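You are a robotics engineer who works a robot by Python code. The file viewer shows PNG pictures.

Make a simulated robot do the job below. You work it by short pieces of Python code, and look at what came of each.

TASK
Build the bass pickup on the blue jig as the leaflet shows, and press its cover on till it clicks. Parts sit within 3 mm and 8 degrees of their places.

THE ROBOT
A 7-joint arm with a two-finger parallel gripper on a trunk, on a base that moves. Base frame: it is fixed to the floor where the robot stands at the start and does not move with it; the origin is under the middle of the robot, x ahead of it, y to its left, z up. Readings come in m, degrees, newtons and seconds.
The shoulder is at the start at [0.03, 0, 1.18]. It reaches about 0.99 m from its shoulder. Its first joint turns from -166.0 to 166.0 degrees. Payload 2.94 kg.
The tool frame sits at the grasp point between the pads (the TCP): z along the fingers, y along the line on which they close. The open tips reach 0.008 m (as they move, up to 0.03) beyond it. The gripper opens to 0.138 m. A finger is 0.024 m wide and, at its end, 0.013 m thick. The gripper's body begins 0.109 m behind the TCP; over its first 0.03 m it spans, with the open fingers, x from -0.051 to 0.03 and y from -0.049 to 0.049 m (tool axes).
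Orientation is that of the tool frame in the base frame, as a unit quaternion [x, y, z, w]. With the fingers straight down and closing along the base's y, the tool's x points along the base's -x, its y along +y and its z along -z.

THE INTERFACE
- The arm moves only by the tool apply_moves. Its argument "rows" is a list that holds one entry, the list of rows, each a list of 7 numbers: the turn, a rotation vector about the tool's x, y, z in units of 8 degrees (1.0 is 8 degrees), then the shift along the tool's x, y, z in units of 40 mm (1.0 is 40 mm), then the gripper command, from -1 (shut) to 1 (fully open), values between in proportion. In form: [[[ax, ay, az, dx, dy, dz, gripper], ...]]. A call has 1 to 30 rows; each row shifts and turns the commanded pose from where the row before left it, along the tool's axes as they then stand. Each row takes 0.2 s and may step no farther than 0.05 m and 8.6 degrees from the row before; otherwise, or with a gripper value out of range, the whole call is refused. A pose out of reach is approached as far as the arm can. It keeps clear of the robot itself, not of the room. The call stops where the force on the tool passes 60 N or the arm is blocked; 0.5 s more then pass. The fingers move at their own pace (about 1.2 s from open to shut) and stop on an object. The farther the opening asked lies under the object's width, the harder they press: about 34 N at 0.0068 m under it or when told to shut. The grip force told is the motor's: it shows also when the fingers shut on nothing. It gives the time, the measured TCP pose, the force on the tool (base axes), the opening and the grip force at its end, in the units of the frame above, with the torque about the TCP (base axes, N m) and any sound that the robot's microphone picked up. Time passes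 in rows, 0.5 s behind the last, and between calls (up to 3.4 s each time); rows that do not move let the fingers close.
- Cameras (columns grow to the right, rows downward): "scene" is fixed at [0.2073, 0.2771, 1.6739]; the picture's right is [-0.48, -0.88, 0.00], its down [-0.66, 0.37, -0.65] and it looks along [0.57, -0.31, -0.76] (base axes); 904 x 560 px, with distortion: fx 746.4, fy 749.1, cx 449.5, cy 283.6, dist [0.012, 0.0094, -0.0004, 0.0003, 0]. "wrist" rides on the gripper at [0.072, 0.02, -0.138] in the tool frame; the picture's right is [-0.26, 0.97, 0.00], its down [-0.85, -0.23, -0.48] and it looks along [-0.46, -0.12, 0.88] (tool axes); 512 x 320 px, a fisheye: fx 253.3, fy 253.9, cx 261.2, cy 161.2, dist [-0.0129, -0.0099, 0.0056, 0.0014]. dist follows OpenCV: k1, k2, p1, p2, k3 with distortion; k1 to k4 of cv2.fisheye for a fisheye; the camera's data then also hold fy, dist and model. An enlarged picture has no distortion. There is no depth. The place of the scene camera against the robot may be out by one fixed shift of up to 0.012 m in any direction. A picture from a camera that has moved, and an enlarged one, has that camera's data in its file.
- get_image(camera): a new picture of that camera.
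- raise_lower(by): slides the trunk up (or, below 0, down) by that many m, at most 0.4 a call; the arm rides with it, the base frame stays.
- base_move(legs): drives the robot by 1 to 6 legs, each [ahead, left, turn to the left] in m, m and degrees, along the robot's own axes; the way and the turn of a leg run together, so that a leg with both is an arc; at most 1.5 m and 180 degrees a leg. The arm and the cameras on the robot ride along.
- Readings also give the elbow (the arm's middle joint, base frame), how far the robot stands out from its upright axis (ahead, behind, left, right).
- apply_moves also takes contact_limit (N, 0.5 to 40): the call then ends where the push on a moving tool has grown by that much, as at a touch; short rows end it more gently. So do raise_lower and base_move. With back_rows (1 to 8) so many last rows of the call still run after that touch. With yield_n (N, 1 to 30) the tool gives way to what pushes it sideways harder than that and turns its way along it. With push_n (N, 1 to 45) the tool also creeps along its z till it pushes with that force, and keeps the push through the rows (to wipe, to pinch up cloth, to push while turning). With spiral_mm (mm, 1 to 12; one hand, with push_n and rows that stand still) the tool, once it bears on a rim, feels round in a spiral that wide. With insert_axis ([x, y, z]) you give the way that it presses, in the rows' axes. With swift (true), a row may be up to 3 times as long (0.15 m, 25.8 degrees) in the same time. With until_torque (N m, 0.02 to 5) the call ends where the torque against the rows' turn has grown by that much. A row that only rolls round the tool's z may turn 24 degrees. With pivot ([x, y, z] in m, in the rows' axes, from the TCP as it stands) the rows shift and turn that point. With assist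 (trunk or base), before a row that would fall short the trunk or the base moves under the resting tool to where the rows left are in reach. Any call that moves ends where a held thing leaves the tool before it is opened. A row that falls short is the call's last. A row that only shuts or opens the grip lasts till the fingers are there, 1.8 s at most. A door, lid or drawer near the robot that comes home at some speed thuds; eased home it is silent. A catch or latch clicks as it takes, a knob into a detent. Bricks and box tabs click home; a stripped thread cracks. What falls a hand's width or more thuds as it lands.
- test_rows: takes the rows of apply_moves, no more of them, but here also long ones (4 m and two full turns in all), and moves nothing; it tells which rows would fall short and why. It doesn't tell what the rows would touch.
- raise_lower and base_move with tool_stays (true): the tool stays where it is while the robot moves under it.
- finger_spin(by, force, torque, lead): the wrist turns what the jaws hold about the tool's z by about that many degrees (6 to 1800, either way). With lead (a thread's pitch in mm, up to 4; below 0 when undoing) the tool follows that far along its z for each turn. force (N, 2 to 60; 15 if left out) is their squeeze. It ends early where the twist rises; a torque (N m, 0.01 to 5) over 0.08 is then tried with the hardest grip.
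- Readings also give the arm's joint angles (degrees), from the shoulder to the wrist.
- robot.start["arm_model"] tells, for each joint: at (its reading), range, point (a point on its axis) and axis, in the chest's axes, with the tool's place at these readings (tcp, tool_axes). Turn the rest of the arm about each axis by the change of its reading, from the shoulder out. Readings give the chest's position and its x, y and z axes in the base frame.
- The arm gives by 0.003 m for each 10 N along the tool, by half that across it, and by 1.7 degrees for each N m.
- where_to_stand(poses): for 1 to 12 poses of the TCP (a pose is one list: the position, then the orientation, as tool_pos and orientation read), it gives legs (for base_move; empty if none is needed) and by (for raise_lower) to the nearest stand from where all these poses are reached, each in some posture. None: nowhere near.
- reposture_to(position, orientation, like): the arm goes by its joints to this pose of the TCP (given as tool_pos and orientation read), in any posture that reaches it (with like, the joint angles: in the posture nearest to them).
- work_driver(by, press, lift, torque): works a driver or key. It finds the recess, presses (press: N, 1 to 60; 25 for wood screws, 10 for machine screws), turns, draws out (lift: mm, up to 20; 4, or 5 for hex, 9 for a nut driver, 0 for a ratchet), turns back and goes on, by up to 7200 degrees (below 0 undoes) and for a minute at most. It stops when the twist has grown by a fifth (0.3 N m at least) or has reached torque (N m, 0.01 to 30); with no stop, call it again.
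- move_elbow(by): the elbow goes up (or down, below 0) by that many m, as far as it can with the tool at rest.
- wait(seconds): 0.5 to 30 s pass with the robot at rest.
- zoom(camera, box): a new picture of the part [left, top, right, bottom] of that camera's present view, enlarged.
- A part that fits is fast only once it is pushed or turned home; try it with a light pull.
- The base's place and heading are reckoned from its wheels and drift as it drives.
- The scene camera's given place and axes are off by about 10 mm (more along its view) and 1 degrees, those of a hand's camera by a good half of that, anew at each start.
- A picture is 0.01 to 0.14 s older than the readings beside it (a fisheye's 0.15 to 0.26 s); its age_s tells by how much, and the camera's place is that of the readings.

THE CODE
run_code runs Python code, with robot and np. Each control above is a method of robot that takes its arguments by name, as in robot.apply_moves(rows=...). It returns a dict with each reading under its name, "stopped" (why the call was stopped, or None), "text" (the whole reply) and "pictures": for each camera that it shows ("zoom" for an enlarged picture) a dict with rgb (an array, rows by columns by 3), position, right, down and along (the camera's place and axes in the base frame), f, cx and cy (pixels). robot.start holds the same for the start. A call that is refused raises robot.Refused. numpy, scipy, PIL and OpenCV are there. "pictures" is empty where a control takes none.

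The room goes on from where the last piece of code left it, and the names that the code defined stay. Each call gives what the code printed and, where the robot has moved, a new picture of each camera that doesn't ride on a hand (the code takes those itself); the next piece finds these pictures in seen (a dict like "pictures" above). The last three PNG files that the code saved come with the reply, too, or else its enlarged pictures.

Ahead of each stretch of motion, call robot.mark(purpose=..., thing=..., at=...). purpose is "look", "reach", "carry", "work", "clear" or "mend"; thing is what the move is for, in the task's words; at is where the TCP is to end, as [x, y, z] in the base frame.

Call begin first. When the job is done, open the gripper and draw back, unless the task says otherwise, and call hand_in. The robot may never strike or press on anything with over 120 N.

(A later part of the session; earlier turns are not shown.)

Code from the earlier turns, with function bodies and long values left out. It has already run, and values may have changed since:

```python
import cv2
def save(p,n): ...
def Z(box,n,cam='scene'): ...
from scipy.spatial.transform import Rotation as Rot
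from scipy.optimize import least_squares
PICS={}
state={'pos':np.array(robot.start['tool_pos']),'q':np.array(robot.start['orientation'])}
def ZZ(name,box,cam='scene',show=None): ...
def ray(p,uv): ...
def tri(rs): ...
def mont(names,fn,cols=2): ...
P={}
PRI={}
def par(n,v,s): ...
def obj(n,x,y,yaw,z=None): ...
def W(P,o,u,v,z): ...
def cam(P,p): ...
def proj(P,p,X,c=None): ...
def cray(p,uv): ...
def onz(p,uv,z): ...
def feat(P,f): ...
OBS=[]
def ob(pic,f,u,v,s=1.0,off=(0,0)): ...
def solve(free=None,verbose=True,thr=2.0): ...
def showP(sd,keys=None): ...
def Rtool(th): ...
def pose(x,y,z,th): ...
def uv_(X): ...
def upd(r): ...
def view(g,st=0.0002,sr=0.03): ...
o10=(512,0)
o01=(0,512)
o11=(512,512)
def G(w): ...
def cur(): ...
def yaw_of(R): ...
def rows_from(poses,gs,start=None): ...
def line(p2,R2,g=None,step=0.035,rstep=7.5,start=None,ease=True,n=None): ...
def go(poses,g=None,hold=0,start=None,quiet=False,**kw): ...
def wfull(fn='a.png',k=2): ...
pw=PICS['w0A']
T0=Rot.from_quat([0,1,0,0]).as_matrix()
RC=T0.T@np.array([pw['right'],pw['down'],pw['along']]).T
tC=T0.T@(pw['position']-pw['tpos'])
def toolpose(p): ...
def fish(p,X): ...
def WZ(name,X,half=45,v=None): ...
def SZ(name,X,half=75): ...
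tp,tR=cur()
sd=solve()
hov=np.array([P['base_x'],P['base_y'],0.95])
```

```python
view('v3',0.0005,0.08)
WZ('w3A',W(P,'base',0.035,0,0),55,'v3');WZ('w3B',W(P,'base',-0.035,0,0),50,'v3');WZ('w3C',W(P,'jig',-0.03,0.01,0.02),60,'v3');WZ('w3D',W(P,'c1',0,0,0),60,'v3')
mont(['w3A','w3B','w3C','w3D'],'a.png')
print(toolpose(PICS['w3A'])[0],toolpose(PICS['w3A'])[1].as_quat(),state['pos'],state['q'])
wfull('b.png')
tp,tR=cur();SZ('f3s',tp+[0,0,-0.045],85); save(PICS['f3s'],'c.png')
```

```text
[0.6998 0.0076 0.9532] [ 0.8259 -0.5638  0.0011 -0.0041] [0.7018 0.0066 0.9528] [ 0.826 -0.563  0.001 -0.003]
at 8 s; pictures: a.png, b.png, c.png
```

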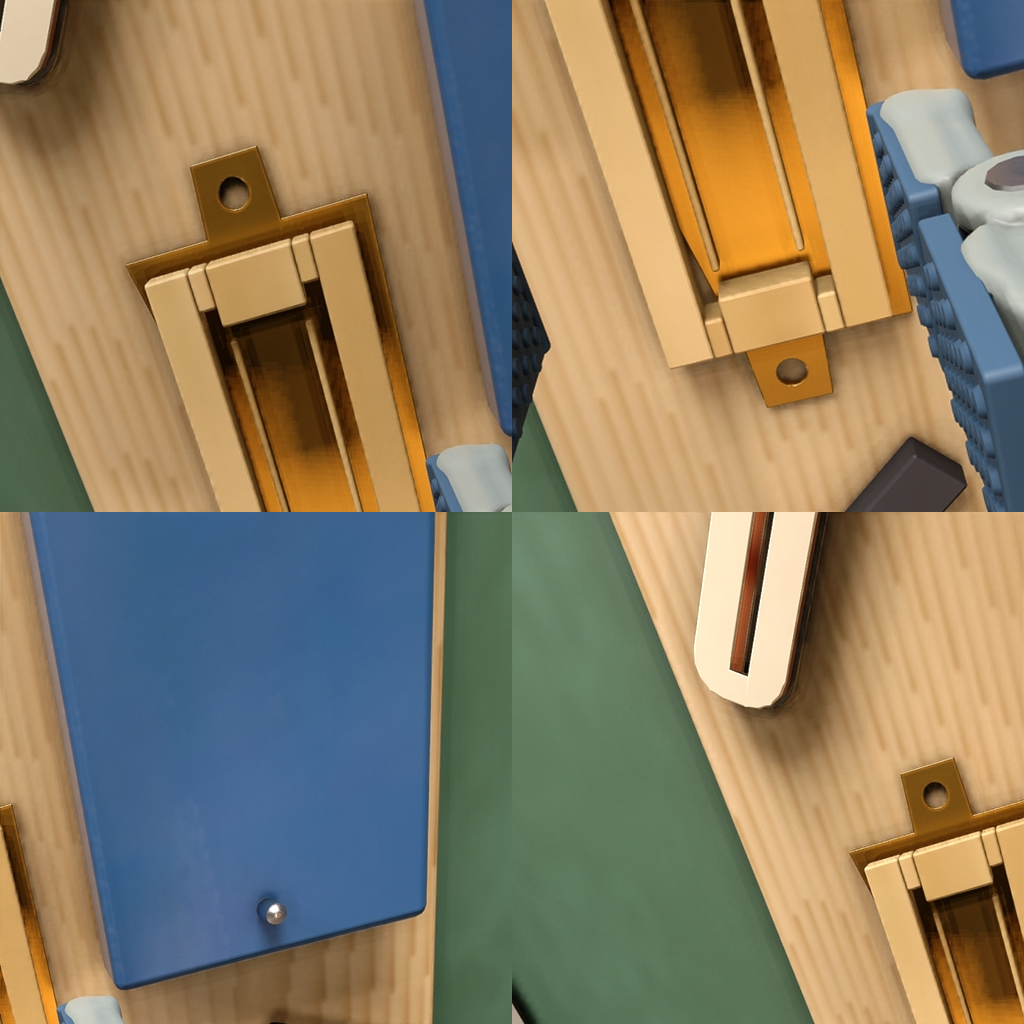

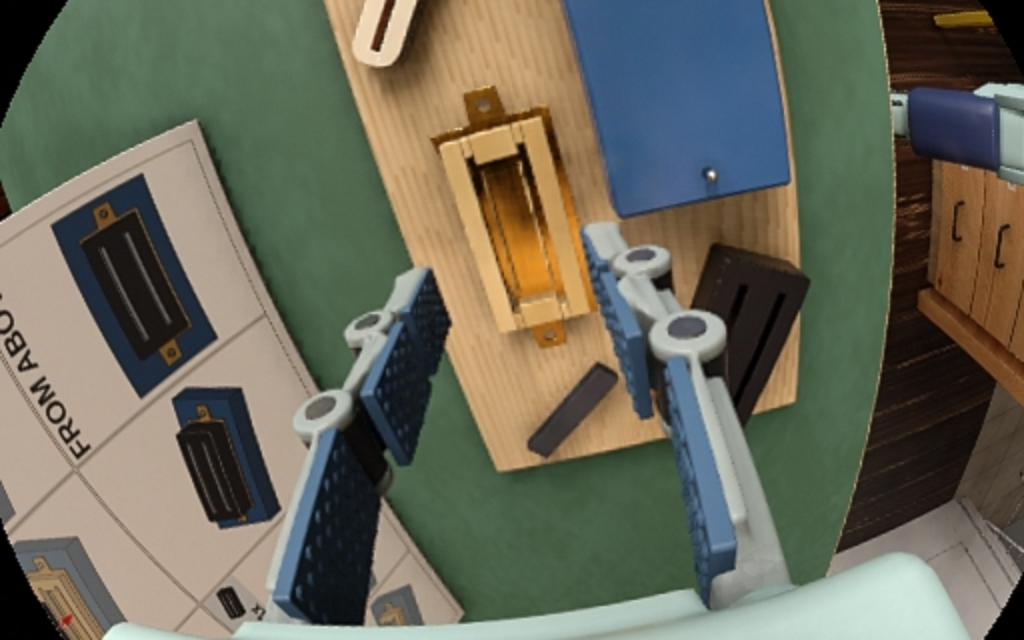

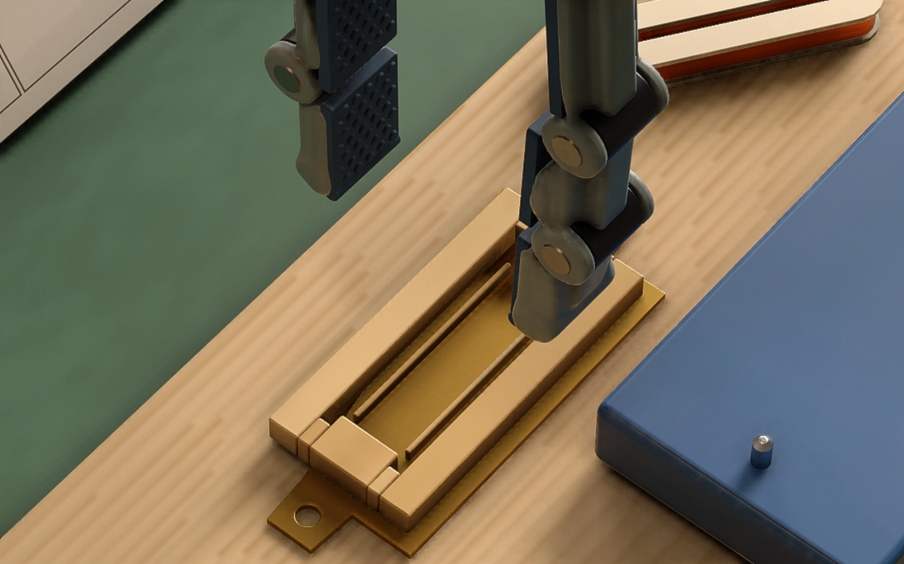

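```python
print(state['r']['text'])
r=upd(robot.wait(seconds=0.5)); print(r['text'])
p=robot.get_image(camera='wrist')['pictures']['wrist']; print(p['position'],p['along'],PICS['w3A']['position'],PICS['w3A']['along'])
print(toolpose(p)[0],toolpose(p)[1].as_quat())
```

```text
time_s: 7.7
tool_pos: [0.7018, 0.0066, 0.9528]
orientation: [0.826, -0.563, 0.001, -0.003]
force: [0.1, 0.6, 0.3]
moment: [-0.02, -0.01, 0.02]
gripper_width: 0.052
gripper_force: 0.0
joint angles: [-8.0, 40.4, 0.0, 91.3, 0.1, 47.9, -82.0]
elbow: [0.4545, -0.1355, 1.4334]
joints allow a turn about the tool's z of: [290.0, -130.0]
trunk travel left (down, up): [-0.4, 0.053]
robot x, y, heading: [0.2, -0.2699, 21.3]
stands out: [0.618, 0.283, 0.283, 0.283]
chest position: [0.1991, -0.272, 1.1788]
chest axes: [[0.9311, 0.3647, -0.0003], [-0.3647, 0.9311, 0.0], [0.0003, 0.0001, 1.0]]
time_s: 8.2
tool_pos: [0.7015, 0.0064, 0.9531]
orientation: [0.826, -0.564, 0.0, -0.004]
force: [0.6, -0.5, -0.1]
mean force: [0.16, -0.27, 0.0]
moment: [-0.01, 0.02, 0.0]
gripper_width: 0.052
gripper_force: 0.1
joint angles: [-8.0, 40.3, 0.0, 91.4, 0.1, 47.8, -81.9]
elbow: [0.4545, -0.1355, 1.4334]
trunk travel left (down, up): [-0.4, 0.053]
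robot x, y, heading: [0.2, -0.2699, 21.3]
stands out: [0.617, 0.283, 0.283, 0.283]
chest position: [0.1988, -0.2721, 1.1788]
chest axes: [[0.9311, 0.3647, 0.0], [-0.3647, 0.9311, 0.0], [0.0, 0.0, 1.0]]
[ 0.7082 -0.0676  1.0898] [-0.044   0.4781 -0.8772] [ 0.7076 -0.067   1.0908] [-0.0461  0.4779 -0.8772]
[0.7007 0.007  0.9522] [ 0.8252 -0.5648  0.0015 -0.0044]
at 8 s; pictures: scene
```

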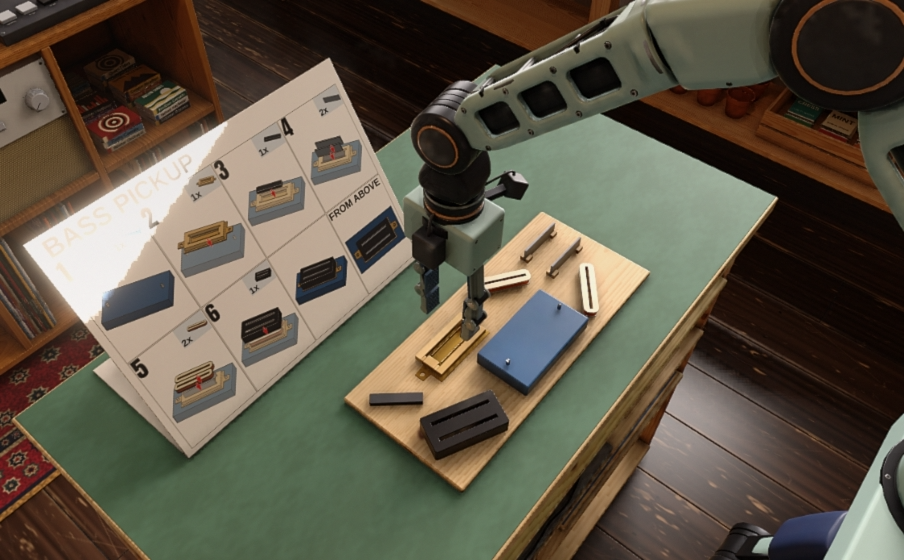

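```python
view('v3b',0.0006,0.08)
q=ZZ('w3A2',PICS['w3A']['box'],'wrist'); q['view']='v3b'
g=lambda n: cv2.cvtColor(PICS[n]['rgb'],cv2.COLOR_RGB2GRAY).astype(np.float32)
print(cv2.phaseCorrelate(g('w3A')[50:450,50:400],g('w3A2')[50:450,50:400]), q['position'],q['cx'],PICS['w3A']['cx'])
q=ZZ('f3s2',PICS['f3s']['box'],'scene')
print(cv2.phaseCorrelate(g('f3s')[0:200,260:410],g('f3s2')[0:200,260:410]),cv2.phaseCorrelate(g('f3s')[350:560,260:510],g('f3s2')[350:560,260:510]))
tp,tR=cur()
WZ('f3a',tp+tR.apply([0,0.026,0.01]),43,'v3b');WZ('f3b',tp+tR.apply([0,-0.026,0.01]),43,'v3b');mont(['f3b','f3a'],'b.png')
```

```text
((4.388324103202677, 0.10332179217616044), 0.8327062145868938) [ 0.7082 -0.0676  1.0898] 314.2 314.2
((-0.44407938453441886, -1.0022464967827176), 0.9466089022318522) ((0.014487086719498166, -0.02486948384000698), 1.0005972884849266)
at 8 s; pictures: b.png
```

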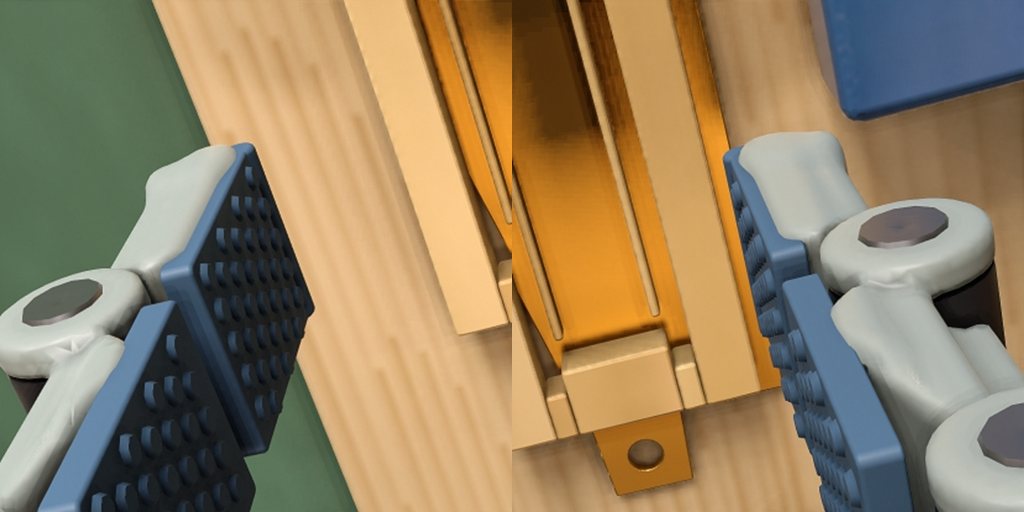

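```python
r=upd(robot.wait(seconds=0.5)); print(r['tool_pos'],r['orientation'])
view('v3c',0.0006,0.08)
q=ZZ('w3A3',PICS['w3A']['box'],'wrist'); q['view']='v3c'
print(cv2.phaseCorrelate(g('w3A2')[50:450,50:400],g('w3A3')[50:450,50:400]), q['position'],q['along'],toolpose(q)[0])
q=ZZ('f3s3',PICS['f3s']['box'],'scene')
print(cv2.phaseCorrelate(g('f3s2')[0:200,260:410],g('f3s3')[0:200,260:410]))
WZ('w3A',W(P,'base',0.035,0,0),55,'v3c');WZ('w3B',W(P,'base',-0.035,0,0),50,'v3c');WZ('w3C',W(P,'jig',-0.03,0.01,0.02),60,'v3c');WZ('w3D',W(P,'mag',0,0,0),45,'v3c')
mont(['w3A','w3B','w3C','w3D'],'a.png')
```

```text
[0.7016, 0.0064, 0.9532] [0.826, -0.564, 0.0, -0.004]
((-0.09239462614158356, 0.009081681058745517), 0.9561785253948636) [ 0.7082 -0.0676  1.0898] [-0.0439  0.4781 -0.8772] [0.7007 0.007  0.9522]
((0.1529640605408673, -0.07680705101623175), 0.9973814648946127)
at 9 s; pictures: scene, a.png
```

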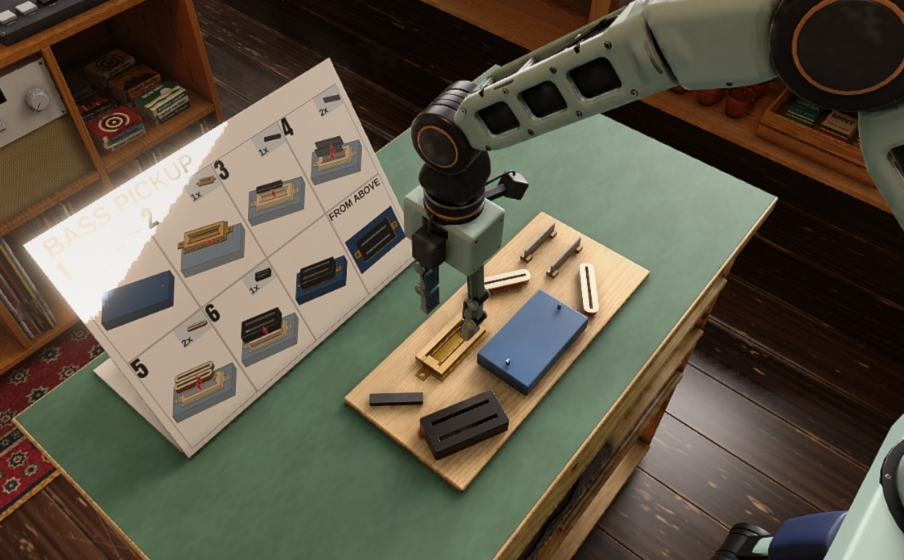

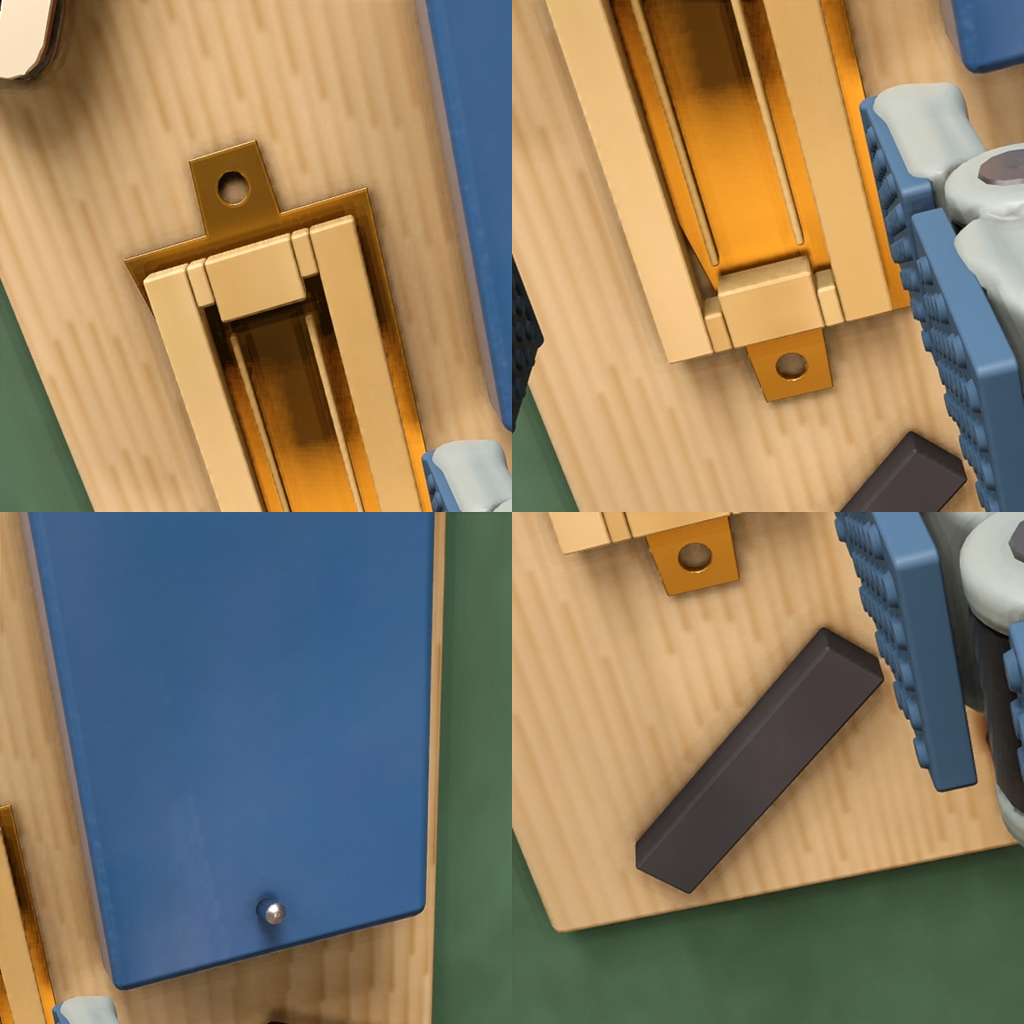

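```python
for i,v in zip('xyz',[0.072,0.0195,-0.138]): par('tC'+i,v,0.0005); par('rC'+i,0,np.radians(0.08))
def tool(P,pic):
    p=PICS[pic]; Rc=np.array([p['right'],p['down'],p['along']]).T; o=np.array(p['position']); g=p.get('view')
    R=Rot.from_matrix(Rc@RC.T)
    if g and g+'_tx' in P:
        o=o+np.array([P[g+'_t'+i] for i in 'xyz']); R=Rot.from_rotvec([P[g+'_r'+i] for i in 'xyz'])*R
    R=R*Rot.from_rotvec([P['rC'+i] for i in 'xyz'])
    return o-R.apply([P['tC'+i] for i in 'xyz']),R
class TF:
    def __init__(s,pic,sx,sy,w,key): s.a=(pic,sx,sy,w,key)
    def __call__(s,P):
        pic,sx,sy,w,key=s.a; o,R=tool(P,pic); return o+R.apply([sx*P['ftx'],sy*(w/2+P['fty']),P[key]])
    def __repr__(s): return 'TF'+str(s.a)
par('ftx',0.0117,0.0007);par('fty',0.0005,0.001);par('tip52',0.026,0.01);par('tip138',0.008,0.001)
for n in ['f1a','f1b']: PICS[n]['view']='v1'
for n in ['f3a','f3b']: PICS[n]['view']='v3c'
for i in 'xyz': PRI['v2_t'+i]=(0,0.001);PRI['v2_r'+i]=(0,np.radians(0.15))
F=lambda *a:('fn',TF(*a))
ob('f3b',F('f3b',1,-1,.052,'tip52'),251,143,2);ob('f3b',F('f3b',-1,-1,.052,'tip52'),315,307,2);ob('f3a',F('f3a',1,1,.052,'tip52'),723,152,2,o10)
ob('f3s',F('f3a',-1,-1,.052,'tip52'),333,199,2);ob('f3s',F('f3a',1,-1,.052,'tip52'),400,142,2);ob('f3s',F('f3a',-1,1,.052,'tip52'),510,321,2.5)
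ob('f2s',F('w2A',-1,-1,.052,'tip52'),368,266,2.5);ob('f2s',F('w2A',1,-1,.052,'tip52'),488,240,2.5)
ob('f1b',F('f1b',1,-1,.138,'tip138'),356,125,3);ob('f1b',F('f1b',-1,-1,.138,'tip138'),418,238,3);ob('f1a',F('f1a',1,1,.138,'tip138'),602,162,3,o10);ob('f1a',F('f1a',-1,1,.138,'tip138'),608,294,3,o10)
for f,u,v in [(('hole',1),233,187),(('tab',1,1),189,161),(('tab',1,-1),256,140),(('pl',1,1),124,260),(('pl',1,-1),367,187),(('fr',1,1),143,279),(('fr',1,-1),353,219),(('eb',1,1),222,322),(('eb',1,-1),305,298)]: ob('w3A',f,u,v,1.2)
for f,u,v in [(('hole',-1),791,366),(('tab',-1,1),767,402),(('tab',-1,-1),833,387),(('fr',-1,1),670,363),(('fr',-1,-1),892,310),(('eb',-1,1),719,292),(('eb',-1,-1),811,269)]: ob('w3B',f,u,v,1.2,o10)
ob('w3C',('pin',-1),275,914,1.2,o01);ob('w3C',('jigc',-1,1),117,991,3,o01);ob('w3C',('jigc',-1,-1),426,912,3,o01)
for f,u,v in [((-1,1,1),636,866),((-1,-1,1),690,894),((1,-1,1),884,680),((1,1,1),828,646),((1,1,0),824,627)]: ob('w3D',('mag',)+f,u,v,2,o11)
ob('w3D',('brd',-1,1),556,934,3,o11)
sd=solve(); showP(sd)
print(tool(P,'w3A')[0],state['pos'])
```

```text
rms 1.0565159429730464
   w0B ('tab', 1, 1) [ 2.  -0.1]
   w0B ('tab', 1, -1) [0.6 3.1]
   w0B ('fr', 1, 1) [ 2.4 -0.8]
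   w1D ('bl1', -1, 0, 1) [-0.7  3.4]
sc_tx=2.67(2.08)  sc_rx=-0.38(0.11)  wc_tx=-4.22(0.67)  wc_rx=-0.06(0.09)  sc_ty=14.51(2.19)  sc_ry=0.89(0.11)  wc_ty=1.81(0.64)  wc_ry=-0.13(0.09)  sc_tz=-3.41(2.37)  sc_rz=-0.07(0.18)  wc_tz=4.41(1.23)  wc_rz=-0.21(0.16)  zb=867.60(1.52)  jig_x=648.30(0.68)  jig_y=-88.49(0.68)  jig_a=-68.43(0.19)  base_x=698.55(0.74)  base_y=6.11(0.72)  base_a=-68.31(0.17)  cov_x=585.54(0.70)  cov_y=51.07(0.69)  cov_a=-93.70(0.20)  mag_x=659.19(0.81)  mag_y=105.10(0.78)  mag_a=-116.52(0.26)  c1_x=757.56(0.87)  c1_y=-105.05(0.82)  c1_a=-102.60(0.24)  c2_x=688.50(0.88)  c2_y=-206.54(0.85)  c2_a=-30.62(0.21)  bl1_x=791.69(1.08)  bl1_y=-193.07(1.00)  bl1_a=-68.40(0.38)  bl2_x=749.87(1.02)  bl2_y=-209.46(0.96)  bl2_a=-68.55(0.36)  brd_x=684.54(0.84)  brd_y=-73.36(0.85)  brd_a=-68.47(0.19)  jigH=22.15(0.56)  jigL=138.71(0.52)  jigW=79.14(0.43)  pinD=114.39(0.33)  pinH=9.68(0.41)  plT=1.12(0.38)  tabL=128.46(0.37)  tabW=13.84(0.15)  plL=100.08(0.34)  plW=51.92(0.27)  frL=91.88(0.31)  frW=43.80(0.21)  frH=9.03(0.38)  covH=21.37(0.55)  slL=76.67(0.24)  slW=5.34(0.15)  slD=21.97(0.16)  magL=65.79(0.28)  magW=13.37(0.25)  magH=7.31(0.40)  coH=10.24(0.47)  csL=75.67(0.24)  csW=4.09(0.13)  blL=73.43(0.39)  blH=22.00(0.57)  blT=3.00(20.00)  brL=428.38(1.41)  brW=189.26(0.86)  ebW=17.62(0.18)  ebU=33.93(0.13)  v0_tx=-2.53(1.03)  v0_rx=0.01(0.04)  v0_ty=6.09(1.23)  v0_ry=0.01(0.04)  v0_tz=-0.09(0.29)  v0_rz=-0.02(0.09)  v1_tx=0.16(0.48)  v1_rx=-0.03(0.07)  v1_ty=-0.22(0.49)  v1_ry=-0.08(0.07)  v1_tz=0.54(0.50)  v1_rz=0.04(0.06)  v2_tx=0.23(0.65)  v2_rx=0.01(0.10)  v2_ty=1.88(0.70)  v2_ry=0.16(0.11)  v2_tz=-0.82(0.53)  v2_rz=-0.30(0.08)  v3_tx=-0.00(0.50)  v3_rx=0.00(0.08)  v3_ty=0.00(0.50)  v3_ry=-0.00(0.08)  v3_tz=-0.00(0.50)  v3_rz=0.00(0.08)  v3b_tx=0.00(0.60)  v3b_rx=0.00(0.08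)  v3b_ty=-0.00(0.60)  v3b_ry=0.00(0.08)  v3b_tz=0.00(0.60)  v3b_rz=0.00(0.08)  v3c_tx=-0.30(0.56)  v3c_rx=0.01(0.07)  v3c_ty=-0.26(0.56)  v3c_ry=-0.01(0.08)  v3c_tz=-0.05(0.54)  v3c_rz=0.02(0.07)  tCx=72.26(0.47)  rCx=-0.12(1.36)  tCy=19.48(0.45)  rCy=-0.39(1.38)  tCz=-137.92(0.50)  rCz=0.23(1.36)  ftx=11.99(0.13)  fty=0.62(0.17)  tip52=29.97(1.15)  tip138=7.64(0.99)
[0.7009 0.0074 0.9522] [0.7016 0.0064 0.9532]
at 9 s; pictures: none, as the robot has not moved
```

```python
o,R=tool(P,'f3a')
def fk(x):
    kx,ky,kz=x
    return np.concatenate([proj(P,PICS['f3a'],o+R.apply([kx,.026+ky,kz]))-(903-512,226),proj(P,PICS['f3b'],o+R.apply([kx,-.026-ky,kz]))-(63,302),proj(P,PICS['f3s'],o+R.apply([-kx,.026+ky,kz]))-(557,261),proj(P,PICS['f3s'],o+R.apply([-kx,-.026-ky,kz]))-(286,79)])
S=least_squares(fk,[.015,.01,0]);print(S.x*1000,S.fun, PICS['f3a']['f'])
def loc(o,X):
    a=P[o+'_a'];d=np.asarray(X)-W(P,o,0,0,0);return np.array([d[0]*np.cos(a)+d[1]*np.sin(a),-d[0]*np.sin(a)+d[1]*np.cos(a),d[2]])
print(loc('base',W(P,'jig',-P['jigL']/2,P['jigW']/2,P['jigH']))*1000)
# baseplate's inner geometry
for pic,uv,z,n in [('w3A',(233,335),.004,'rib+ B'),('w3A',(309,314),.004,'rib- B'),('w3B',(715-512,264),.004,'rib+ A'),('w3B',(801-512,243),.004,'rib- A'),
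 ('w3A',(199,307),P['frH'],'slotB+ outer'),('w3A',(214,303),P['frH'],'slotB+ inner'),('w3A',(303,278),P['frH'],'slotB- inner'),('w3A',(318,274),P['frH'],'slotB- outer'),('w3B',(705-512,316),P['frH'],'slotA+ outer'),('w3B',(721-512,312),P['frH'],'slotA+ inner'),('w3B',(817-512,288),P['frH'],'slotA- inner'),('w3B',(834-512,284),P['frH'],'slotA- outer'),
 ('w3A',(217,187),P['plT'],'hole edge'),('w3A',(249,187),P['plT'],'hole edge')]:
    print(n,loc('base',onz(pic,uv,P['zb']+z))*1000)
for a,b in [(('w3A',(233,335)),('sC',(362,189))),(('w3A',(309,314)),('sC',(420,228))),(('w3B',(203,264)),('sC',(190,359))),(('w3B',(289,243)),('sC',(250,402)))]:
    x,e=tri([cray(*a),cray(*b)]);print(loc('base',x)*1000,e)
print('pin dia',np.linalg.norm(onz('sC',(638,402),P['zb']+.028)-onz('sC',(662,404),P['zb']+.028)))
WZ('t4',W(P,'base',0.036,0,0.005),30,'v3c');WZ('t5',W(P,'base',-0.036,0,0.005),30,'v3c');mont(['t4','t5'],'a.png')
```

```text
[12.8709 14.4147 -6.1402] [-0.2476 -0.8273  0.5794  0.2795  0.4299 -0.1577 -0.3905 -1.253 ] 1423.5
[  0.0519 -41.9432  22.1539]
rib+ B [30.0266  8.3457  4.    ]
rib- B [29.9069 -8.3981  4.    ]
rib+ A [-30.2655   8.4535   4.    ]
rib- A [-30.3051  -8.291    4.    ]
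slotB+ outer [38.1095 12.7031  9.0305]
slotB+ inner [38.0447  9.4898  9.0305]
slotB- inner [37.9    -9.3821  9.0305]
slotB- outer [ 37.8365 -12.5069   9.0305]
slotA+ outer [-37.9588  12.5057   9.0305]
slotA+ inner [-37.9291   9.357    9.0305]
slotA- inner [-37.7533  -9.2955   9.0305]
slotA- outer [-37.7733 -12.5447   9.0305]
hole edge [58.1136  3.0542  1.1184]
hole edge [56.4029 -3.161   1.1184]
[30.0137  8.5162  4.5039] [np.float64(0.0002545553063533699), np.float64(0.0002545553063533899)]
[29.8514 -8.0954  4.6403] [np.float64(0.00037558783986375616), np.float64(0.0003755878398637568)]
[-29.5786   8.2491   5.4926] [np.float64(2.9501027933736726e-06), np.float64(2.9501027934051306e-06)]
[-29.717   -8.4471   5.1878] [np.float64(9.578789796593048e-05), np.float64(9.578789796591278e-05)]
pin dia 0.004966552358916966
at 9 s; pictures: a.png
```

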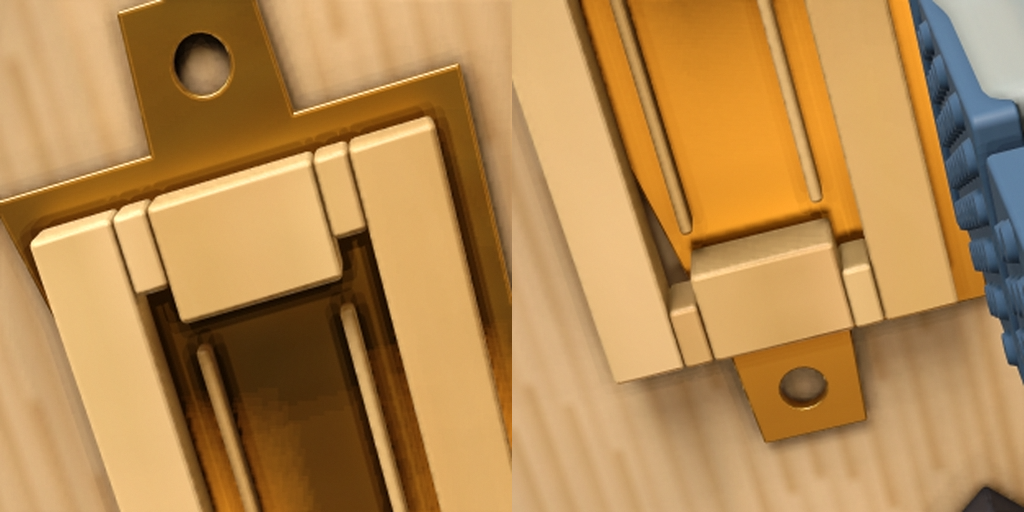

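```python
def TH(o,end=False): return np.degrees(P[o+'_a'])+(90 if end else 180)
TIP=0.030
st=tool(P,'w3A')
tgt=W(P,'base',0,0.0003,0.0027+TIP); R=Rtool(TH('base'))
mid=tgt.copy(); mid[2]=st[0][2]-0.015
path=line(mid,R,start=st,n=1)+line(tgt,R,start=(mid,R),n=3)
robot.mark(purpose='reach',thing='baseplate',at=[float(x) for x in tgt])
r=go(path,G(0.050),start=st,hold=2,contact_limit=5)
```

```text
t 11.3 stop: None pos [0.7    0.0027 0.902 ] err mm [ 1.1679 -3.5159  1.7046] rot err [-0.06 -0.09  0.17] F [2.7, 0.8, 2.0] M [-0.02, 0.06, -0.02] w 0.0504 0.0
    ['mean force: [1.81, 0.52, 1.84]', "joints allow a turn about the tool's z of: [300.0, -130.0]"]
at 11 s; pictures: scene
```

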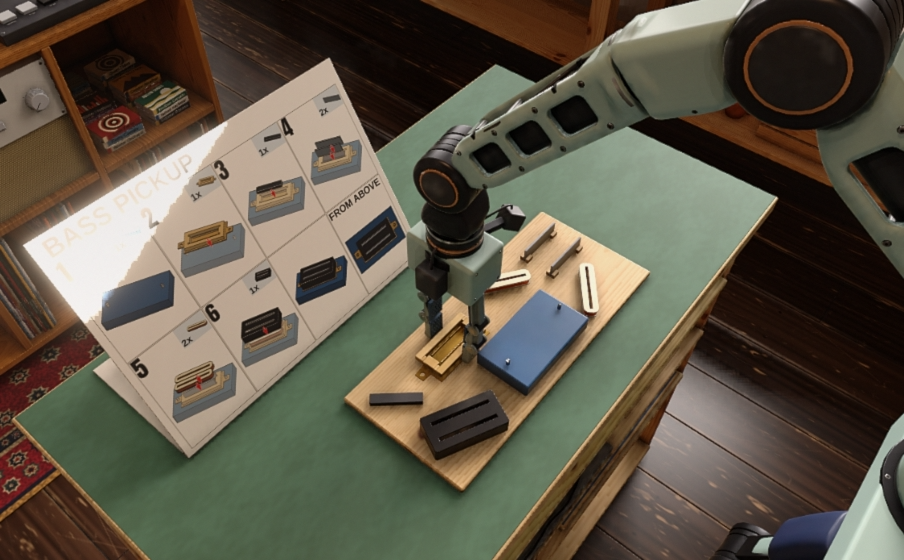

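```python
view('v4',0.0007,0.1)
WZ('w4A',W(P,'base',0.045,0,0),50,'v4');WZ('w4B',W(P,'base',-0.04,0,0),45,'v4');WZ('w4C',W(P,'base',0,0.022,0),40,'v4');WZ('w4D',W(P,'base',0,-0.022,0),40,'v4')
mont(['w4A','w4B','w4C','w4D'],'a.png')
SZ('s4',W(P,'base',0,0,0.01)); save(PICS['s4'],'b.png')
```

```text
at 11 s; pictures: a.png, b.png
```

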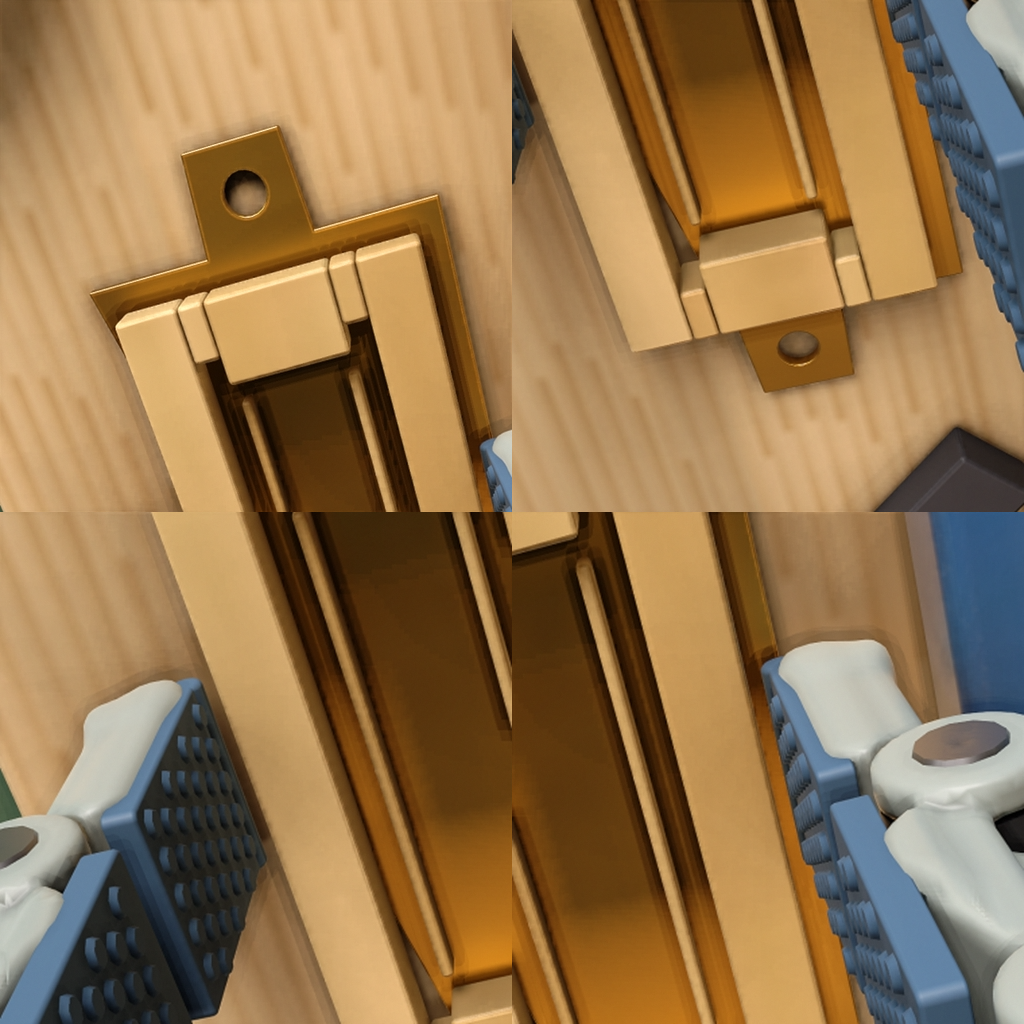

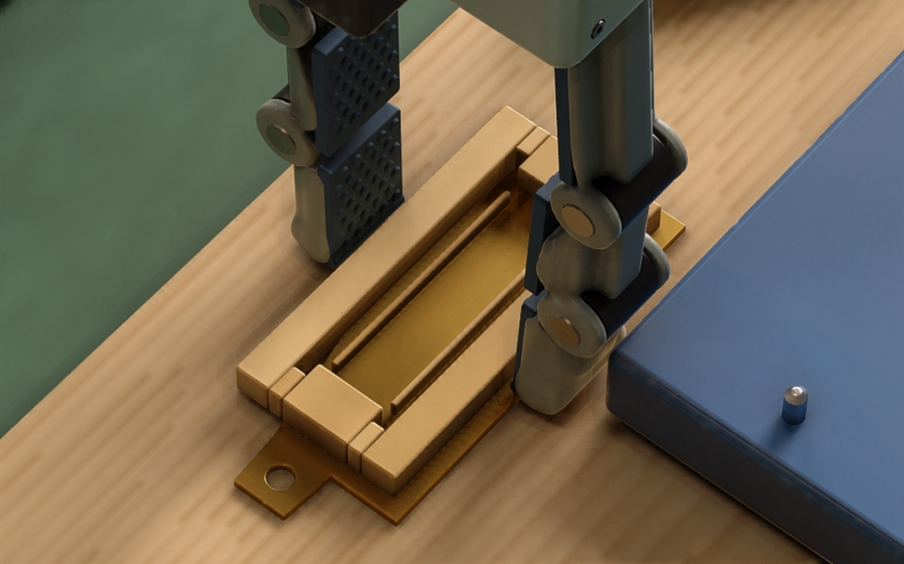

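```python
for f,u,v in [(('hole',1),246,193),(('tab',1,1),181,156),(('tab',1,-1),278,125),(('pl',1,1),90,293),(('pl',1,-1),438,195),(('fr',1,1),116,325),(('fr',1,-1),418,237),(('eb',1,1),231,385),(('eb',1,-1),351,349)]: ob('w4A',f,u,v,1.5)
for f,u,v in [(('hole',-1),798,347),(('tab',-1,1),766,392),(('tab',-1,-1),854,374),(('fr',-1,1),633,352),(('fr',-1,-1),937,287),(('pl',-1,-1),962,272),(('eb',-1,1),700,266),(('eb',-1,-1),827,238)]: ob('w4B',f,u,v,1.5,o10)
ob('w4C',F('w4C',1,-1,.0504,'tip52'),198,678,2,o01);ob('w4C',F('w4C',-1,-1,.0504,'tip52'),267,859,2,o01);ob('w4D',F('w4C',1,1,.0504,'tip52'),761,664,2,o11)
ob('s4',F('w4C',1,-1,.0504,'tip52'),404,203,2.5);ob('s4',F('w4C',-1,1,.0504,'tip52'),513,388,2.5)
ob('s4',('hole',-1),280,476);ob('s4',('pin',-1),796,391);ob('s4',('pl',1,-1),686,226)
sd=solve(); showP(sd,[k for k in P if k[:2] in('wc','zb','v4','ti','ft','pl','fr','tC') or k.startswith('base') or k.startswith('jig')])
o,R=tool(P,'w4A'); print(o,state['pos'],toolpose(PICS['w4A'])[0],tgt)
for sx in(1,-1):
    for sy in (1,-1): print(loc('base',TF('w4A',sx,sy,.0504,'tip52')(P))*1000)
print(state['r']['text'])
```

```text
rms 1.2640049669654951
   w0B ('tab', 1, 1) [ 2.1 -0. ]
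   w0B ('tab', 1, -1) [0.6 3.2]
   w0B ('fr', 1, 1) [ 2.3 -0.8]
   w1D ('bl1', -1, 0, 1) [-0.7  3.4]
   f3a ('fn', TF('f3a', 1, 1, 0.052, 'tip52')) [-5.   1.1]
   f3s ('fn', TF('f3a', -1, 1, 0.052, 'tip52')) [-5.2 -3.4]
   w4A ('fr', 1, -1) [0.9 3.7]
   w4D ('fn', TF('w4C', 1, 1, 0.0504, 'tip52')) [10.5 -4.6]
wc_tx=-4.75(0.64)  wc_rx=-0.06(0.09)  wc_ty=1.99(0.63)  wc_ry=-0.08(0.08)  wc_tz=5.16(1.24)  wc_rz=-0.19(0.15)  zb=868.00(1.43)  jig_x=647.85(0.64)  jig_y=-88.51(0.63)  jig_a=-68.46(0.18)  base_x=697.95(0.66)  base_y=5.72(0.65)  base_a=-68.33(0.17)  jigH=22.21(0.55)  jigL=138.24(0.49)  jigW=78.85(0.42)  plT=1.23(0.37)  plL=99.74(0.29)  plW=51.73(0.20)  frL=91.65(0.27)  frW=43.63(0.17)  frH=9.07(0.38)  tCx=72.29(0.47)  tCy=19.45(0.45)  tCz=-137.90(0.50)  ftx=11.91(0.11)  fty=0.05(0.18)  tip52=29.84(1.14)  tip138=7.56(1.01)  v4_tx=0.28(0.50)  v4_rx=-0.02(0.09)  v4_ty=0.44(0.52)  v4_ry=-0.01(0.09)  v4_tz=-0.49(0.53)  v4_rz=-0.01(0.07)
[0.6989 0.0038 0.9008] [0.7    0.0027 0.902 ] [0.6982 0.0027 0.9013] [0.6988 0.0062 0.9003]
[ 14.1979 -25.091    3.0151]
[14.1399 25.4035  3.0059]
[ -9.6309 -25.1184   2.9528]
[-9.689  25.3761  2.9436]
time_s: 11.3
tool_pos: [0.7, 0.0027, 0.902]
orientation: [0.828, -0.56, 0.001, 0.0]
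force: [2.7, 0.8, 2.0]
mean force: [1.81, 0.52, 1.84]
moment: [-0.02, 0.06, -0.02]
gripper_width: 0.0504
gripper_force: 0.0
joint angles: [-7.7, 45.5, 0.3, 92.1, -0.5, 42.5, -82.1]
elbow: [0.474, -0.1237, 1.4082]
joints allow a turn about the tool's z of: [300.0, -130.0]
trunk travel left (down, up): [-0.4, 0.053]
robot x, y, heading: [0.2, -0.2699, 21.3]
stands out: [0.615, 0.283, 0.283, 0.283]
chest position: [0.1988, -0.2721, 1.1788]
chest axes: [[0.9311, 0.3647, 0.0], [-0.3647, 0.9311, 0.0], [0.0, 0.0, 1.0]]
at 11 s; pictures: none, as the robot has not moved
```

```python
OBS[:]=[o for o in OBS if not(o[0] in('w4D',) or (o[0]=='s4' and o[1][0]=='fn' and o[1][1].a[2]==1))]
sd=solve(verbose=False)
def grip(w,n=3):
    r=upd(robot.apply_moves(rows=[[[0.]*6+[G(w)]]*n])); state['g']=G(w)
    print('t',r['time_s'],r['stopped'],'pos',r['tool_pos'],r['orientation'],'F',r.get('mean force'),'M',r['moment'],'w',r['gripper_width'],r['gripper_force']); 
    ex=[l for l in r['text'].split('\n') if 'sound' in l or 'hear' in l]
    if ex: print(ex)
    return r
r=grip(0.039)
view('v5',0.0007,0.1)
WZ('w5A',W(P,'base',0.045,0,0),50,'v5');WZ('w5B',W(P,'base',-0.04,0,0),45,'v5');WZ('w5C',W(P,'base',0,0.022,0),40,'v5');WZ('w5D',W(P,'base',0,-0.022,0),40,'v5')
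mont(['w5A','w5B','w5C','w5D'],'a.png')
SZ('s5',W(P,'base',0,0,0.01)); save(PICS['s5'],'b.png')
```

```text
t 12.5 None pos [0.6995, 0.0025, 0.9018] [0.828, -0.56, 0.0, 0.001] F [0.5, 0.01, 0.58] M [-0.04, 0.01, -0.02] w 0.0438 19.6
at 13 s; pictures: scene, a.png, b.png
```

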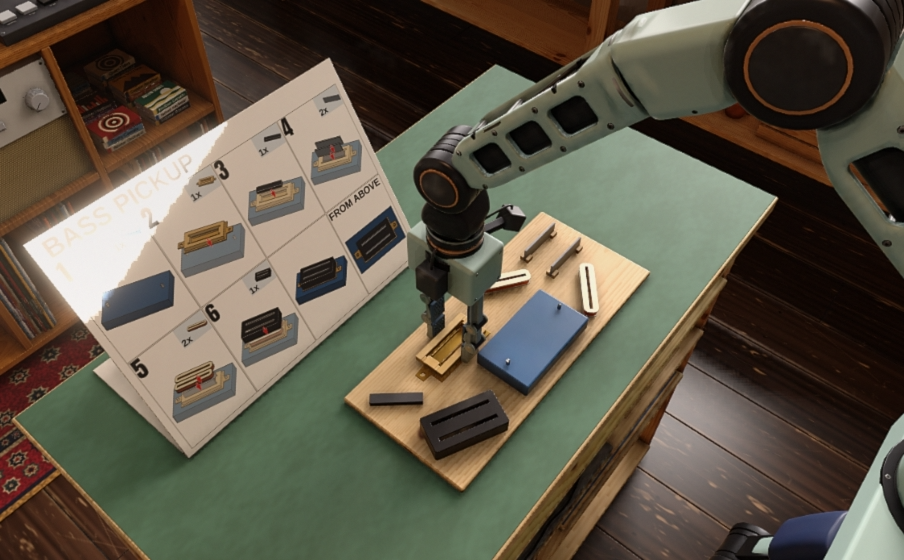

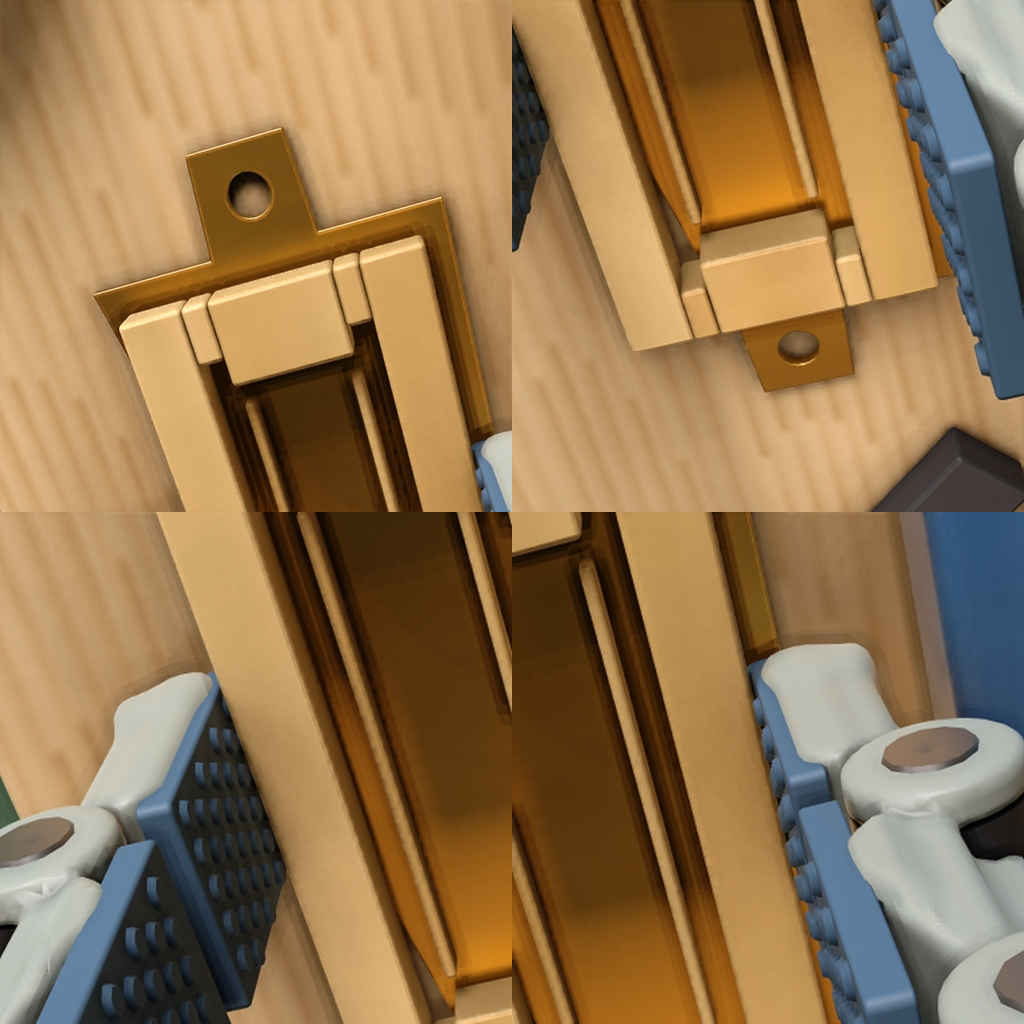

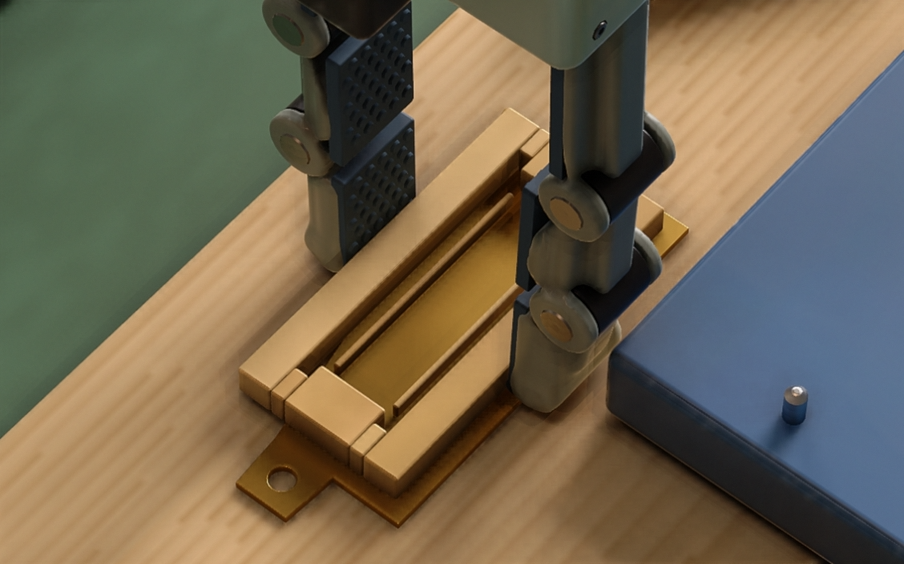

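```python
def Robj(P,o): return Rot.from_euler('ZYX',[P[o+'_a'],P.get(o+'_p',0),P.get(o+'_q',0)])
ALIAS={}
def W(P,o,u,v,z):
    o=ALIAS.get(o,o)
    if o+'_z' in P:
        return np.array([P[o+'_x'],P[o+'_y'],P['zb']+P[o+'_z']])+Robj(P,o).apply([u,v,z])
    a=P[o+'_a'];c,s=np.cos(a),np.sin(a)
    return np.array([P[o+'_x']+c*u-s*v,P[o+'_y']+s*u+c*v,P['zb']+z])
_feat0=feat
KIND={'hole':'base','tab':'base','pl':'base','fr':'base','eb':'base','slot':'cov','mag':'mag','c1':'c1','c2':'c2','bl1':'bl1','bl2':'bl2'}
def feat(P,f):
    if f[0]=='@':
        ALIAS[KIND[f[2]]]=f[1]
        try: return _feat0(P,f[2:])
        finally: ALIAS.clear()
    if f[0]=='pt': return W(P,f[1],*f[2:])
    return _feat0(P,f)
def obj6(n,X,yaw,sz=.002,st=1.0):
    par(n+'_x',X[0],.01);par(n+'_y',X[1],.01);par(n+'_z',X[2]-P['zb'],sz);par(n+'_a',yaw,.05);par(n+'_p',0,np.radians(st));par(n+'_q',0,np.radians(st))
def keys(*pre): return [k for k in P if any(k.startswith(p+'_') for p in pre)]
def loc(o,X): return Robj(P,o).inv().apply(np.asarray(X)-W(P,o,0,0,0))
def curve(pts,R0,R1,step=0.03,rstep=7.0,rad=0.02,t0=0.15,t1=0.85,nmin=1):
    # rounded polyline, resampled; the turn runs between fractions t0..t1
    pts=[np.asarray(p,float) for p in pts]; Q=[pts[0]]
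    for a,b,c in zip(pts[:-2],pts[1:-1],pts[2:]):
        la,lc=np.linalg.norm(b-a),np.linalg.norm(c-b); ra=min(rad,la*.5);rc=min(rad,lc*.5)
        s,e=b+(a-b)/la*ra,b+(c-b)/lc*rc
        Q+=[(1-t)**2*s+2*t*(1-t)*b+t*t*e for t in np.linspace(0,1,12)]
    Q=np.array(Q+[pts[-1]]); L=np.r_[0,np.cumsum(np.linalg.norm(np.diff(Q,axis=0),axis=1))]
    w=(R0.inv()*R1).as_rotvec()
    n=max(nmin,int(np.ceil(max(L[-1]/step*1.25,np.degrees(np.linalg.norm(w))/rstep/(t1-t0)*1.25))))
    t=np.arange(1,n+1)/n; s=0.5*t+0.5*(3*t*t-2*t**3)
    return [(np.array([np.interp(x*L[-1],L,Q[:,i]) for i in range(3)]),R0*Rot.from_rotvec(w*np.clip((x-t0)/(t1-t0),0,1))) for x in s]
obj6('h5',W(P,'base',0,0,0),P['base_a'],1e-5,1e-3)
for f,u,v in [(('hole',1),250,195),(('tab',1,1),186,157),(('tab',1,-1),283,127),(('pl',1,1),94,295),(('pl',1,-1),442,197),(('eb',1,1),235,386),(('eb',1,-1),355,351)]: ob('w5A',('@','h5')+f,u,v,1.5)
for f,u,v in [(('hole',-1),798,347),(('tab',-1,1),766,392),(('tab',-1,-1),854,374),(('fr',-1,1),634,351),(('fr',-1,-1),938,287)]: ob('w5B',('@','h5')+f,u,v,1.5,o10)
for f,u,v in [(('hole',-1),282,479),(('pl',1,-1),690,228),(('pl',-1,-1),399,524),(('fr',1,1),510,107),(('fr',-1,1),239,368)]: ob('s5',('@','h5')+f,u,v)
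sd=solve(keys('h5','v5'),verbose=False); showP(sd,keys('h5','v5'))
st=tool(P,'w5A'); print(st[0],state['pos'])
def inhand(pic,o):
    p,R=tool(P,pic); return R.inv().apply(W(P,o,0,0,0)-p),R.inv()*Robj(P,o)
def place_pose(ih,X,Ro):
    R=Ro*ih[1].inv(); return np.asarray(X)-R.apply(ih[0]),R
ih=inhand('w5A','h5'); print(ih[0]*1000,ih[1].as_rotvec(degrees=True))
tp,tR=place_pose(ih,W(P,'jig',0,0,P['jigH']+P['pinH']+0.005),Robj(P,'jig'))
up=st[0]+[0,0,0.052]
path=curve([st[0],up,np.r_[tp[:2],up[2]],tp],st[1],tR,step=0.025,rad=0.018)
for p,_ in path: print((p-st[0])*1000)
robot.mark(purpose='carry',thing='baseplate',at=[float(x) for x in tp-[0,0,0.015]])
r=go(path,start=st,hold=3)
```

```text
v5_tx=0.22(0.30)  v5_rx=-0.03(0.09)  v5_ty=0.19(0.27)  v5_ry=-0.02(0.09)  v5_tz=-0.62(0.28)  v5_rz=-0.02(0.08)  h5_x=697.55(0.11)  h5_y=5.33(0.10)  h5_z=0.00(0.01)  h5_a=-68.51(0.08)  h5_p=0.00(0.02)  h5_q=0.00(0.02)
[0.6985 0.0033 0.9005] [0.6995 0.0025 0.9018]
[-2.3235  0.0567 32.3338] [-179.9082   -0.3774   -0.2604]
[ 0.      0.     11.8054]
[ 0.      0.     28.2884]
[-1.9527 -3.7127 47.1205]
[-11.5203 -21.9033  52.    ]
[-21.9927 -41.8143  52.    ]
[-32.154  -61.1338  52.    ]
[-41.3821 -78.679   51.985 ]
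[-48.6824 -92.5591  48.1931]
[-49.4135 -93.9491  36.8135]
t 15.0 stop: None pos [ 0.6483 -0.09    0.9373] err mm [-0.7658  0.6535 -0.0399] rot err [-0.19  0.23 -0.04] F [0.7, 0.3, -0.7] M [-0.02, 0.0, 0.0] w 0.0438 19.3
    ['mean force: [-0.21, -0.12, -0.53]', "joints allow a turn about the tool's z of: [310.0, -130.0]"]
at 15 s; pictures: scene
```

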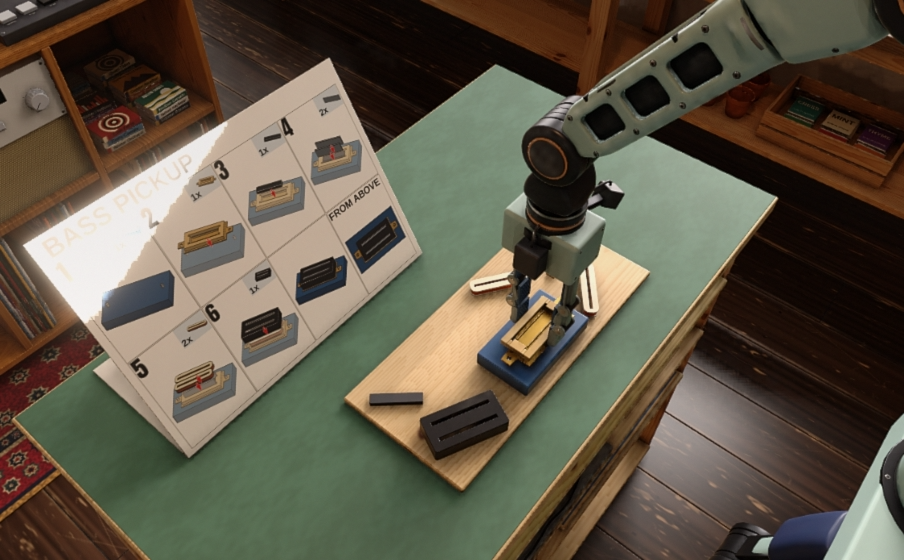

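```python
view('v6',0.0007,0.1)
WZ('w6A',W(P,'jig',0.052,0,0.035),45,'v6');WZ('w6B',W(P,'jig',-0.052,0,0.035),40,'v6');WZ('w6C',W(P,'jig',0.06,-0.02,0.022),70,'v6');WZ('w6D',W(P,'jig',0.06,0.03,0.022),70,'v6')
mont(['w6A','w6B','w6C','w6D'],'a.png')
SZ('s6',W(P,'jig',0,0,0.03)); save(PICS['s6'],'b.png')
```

```text
at 15 s; pictures: a.png, b.png
```

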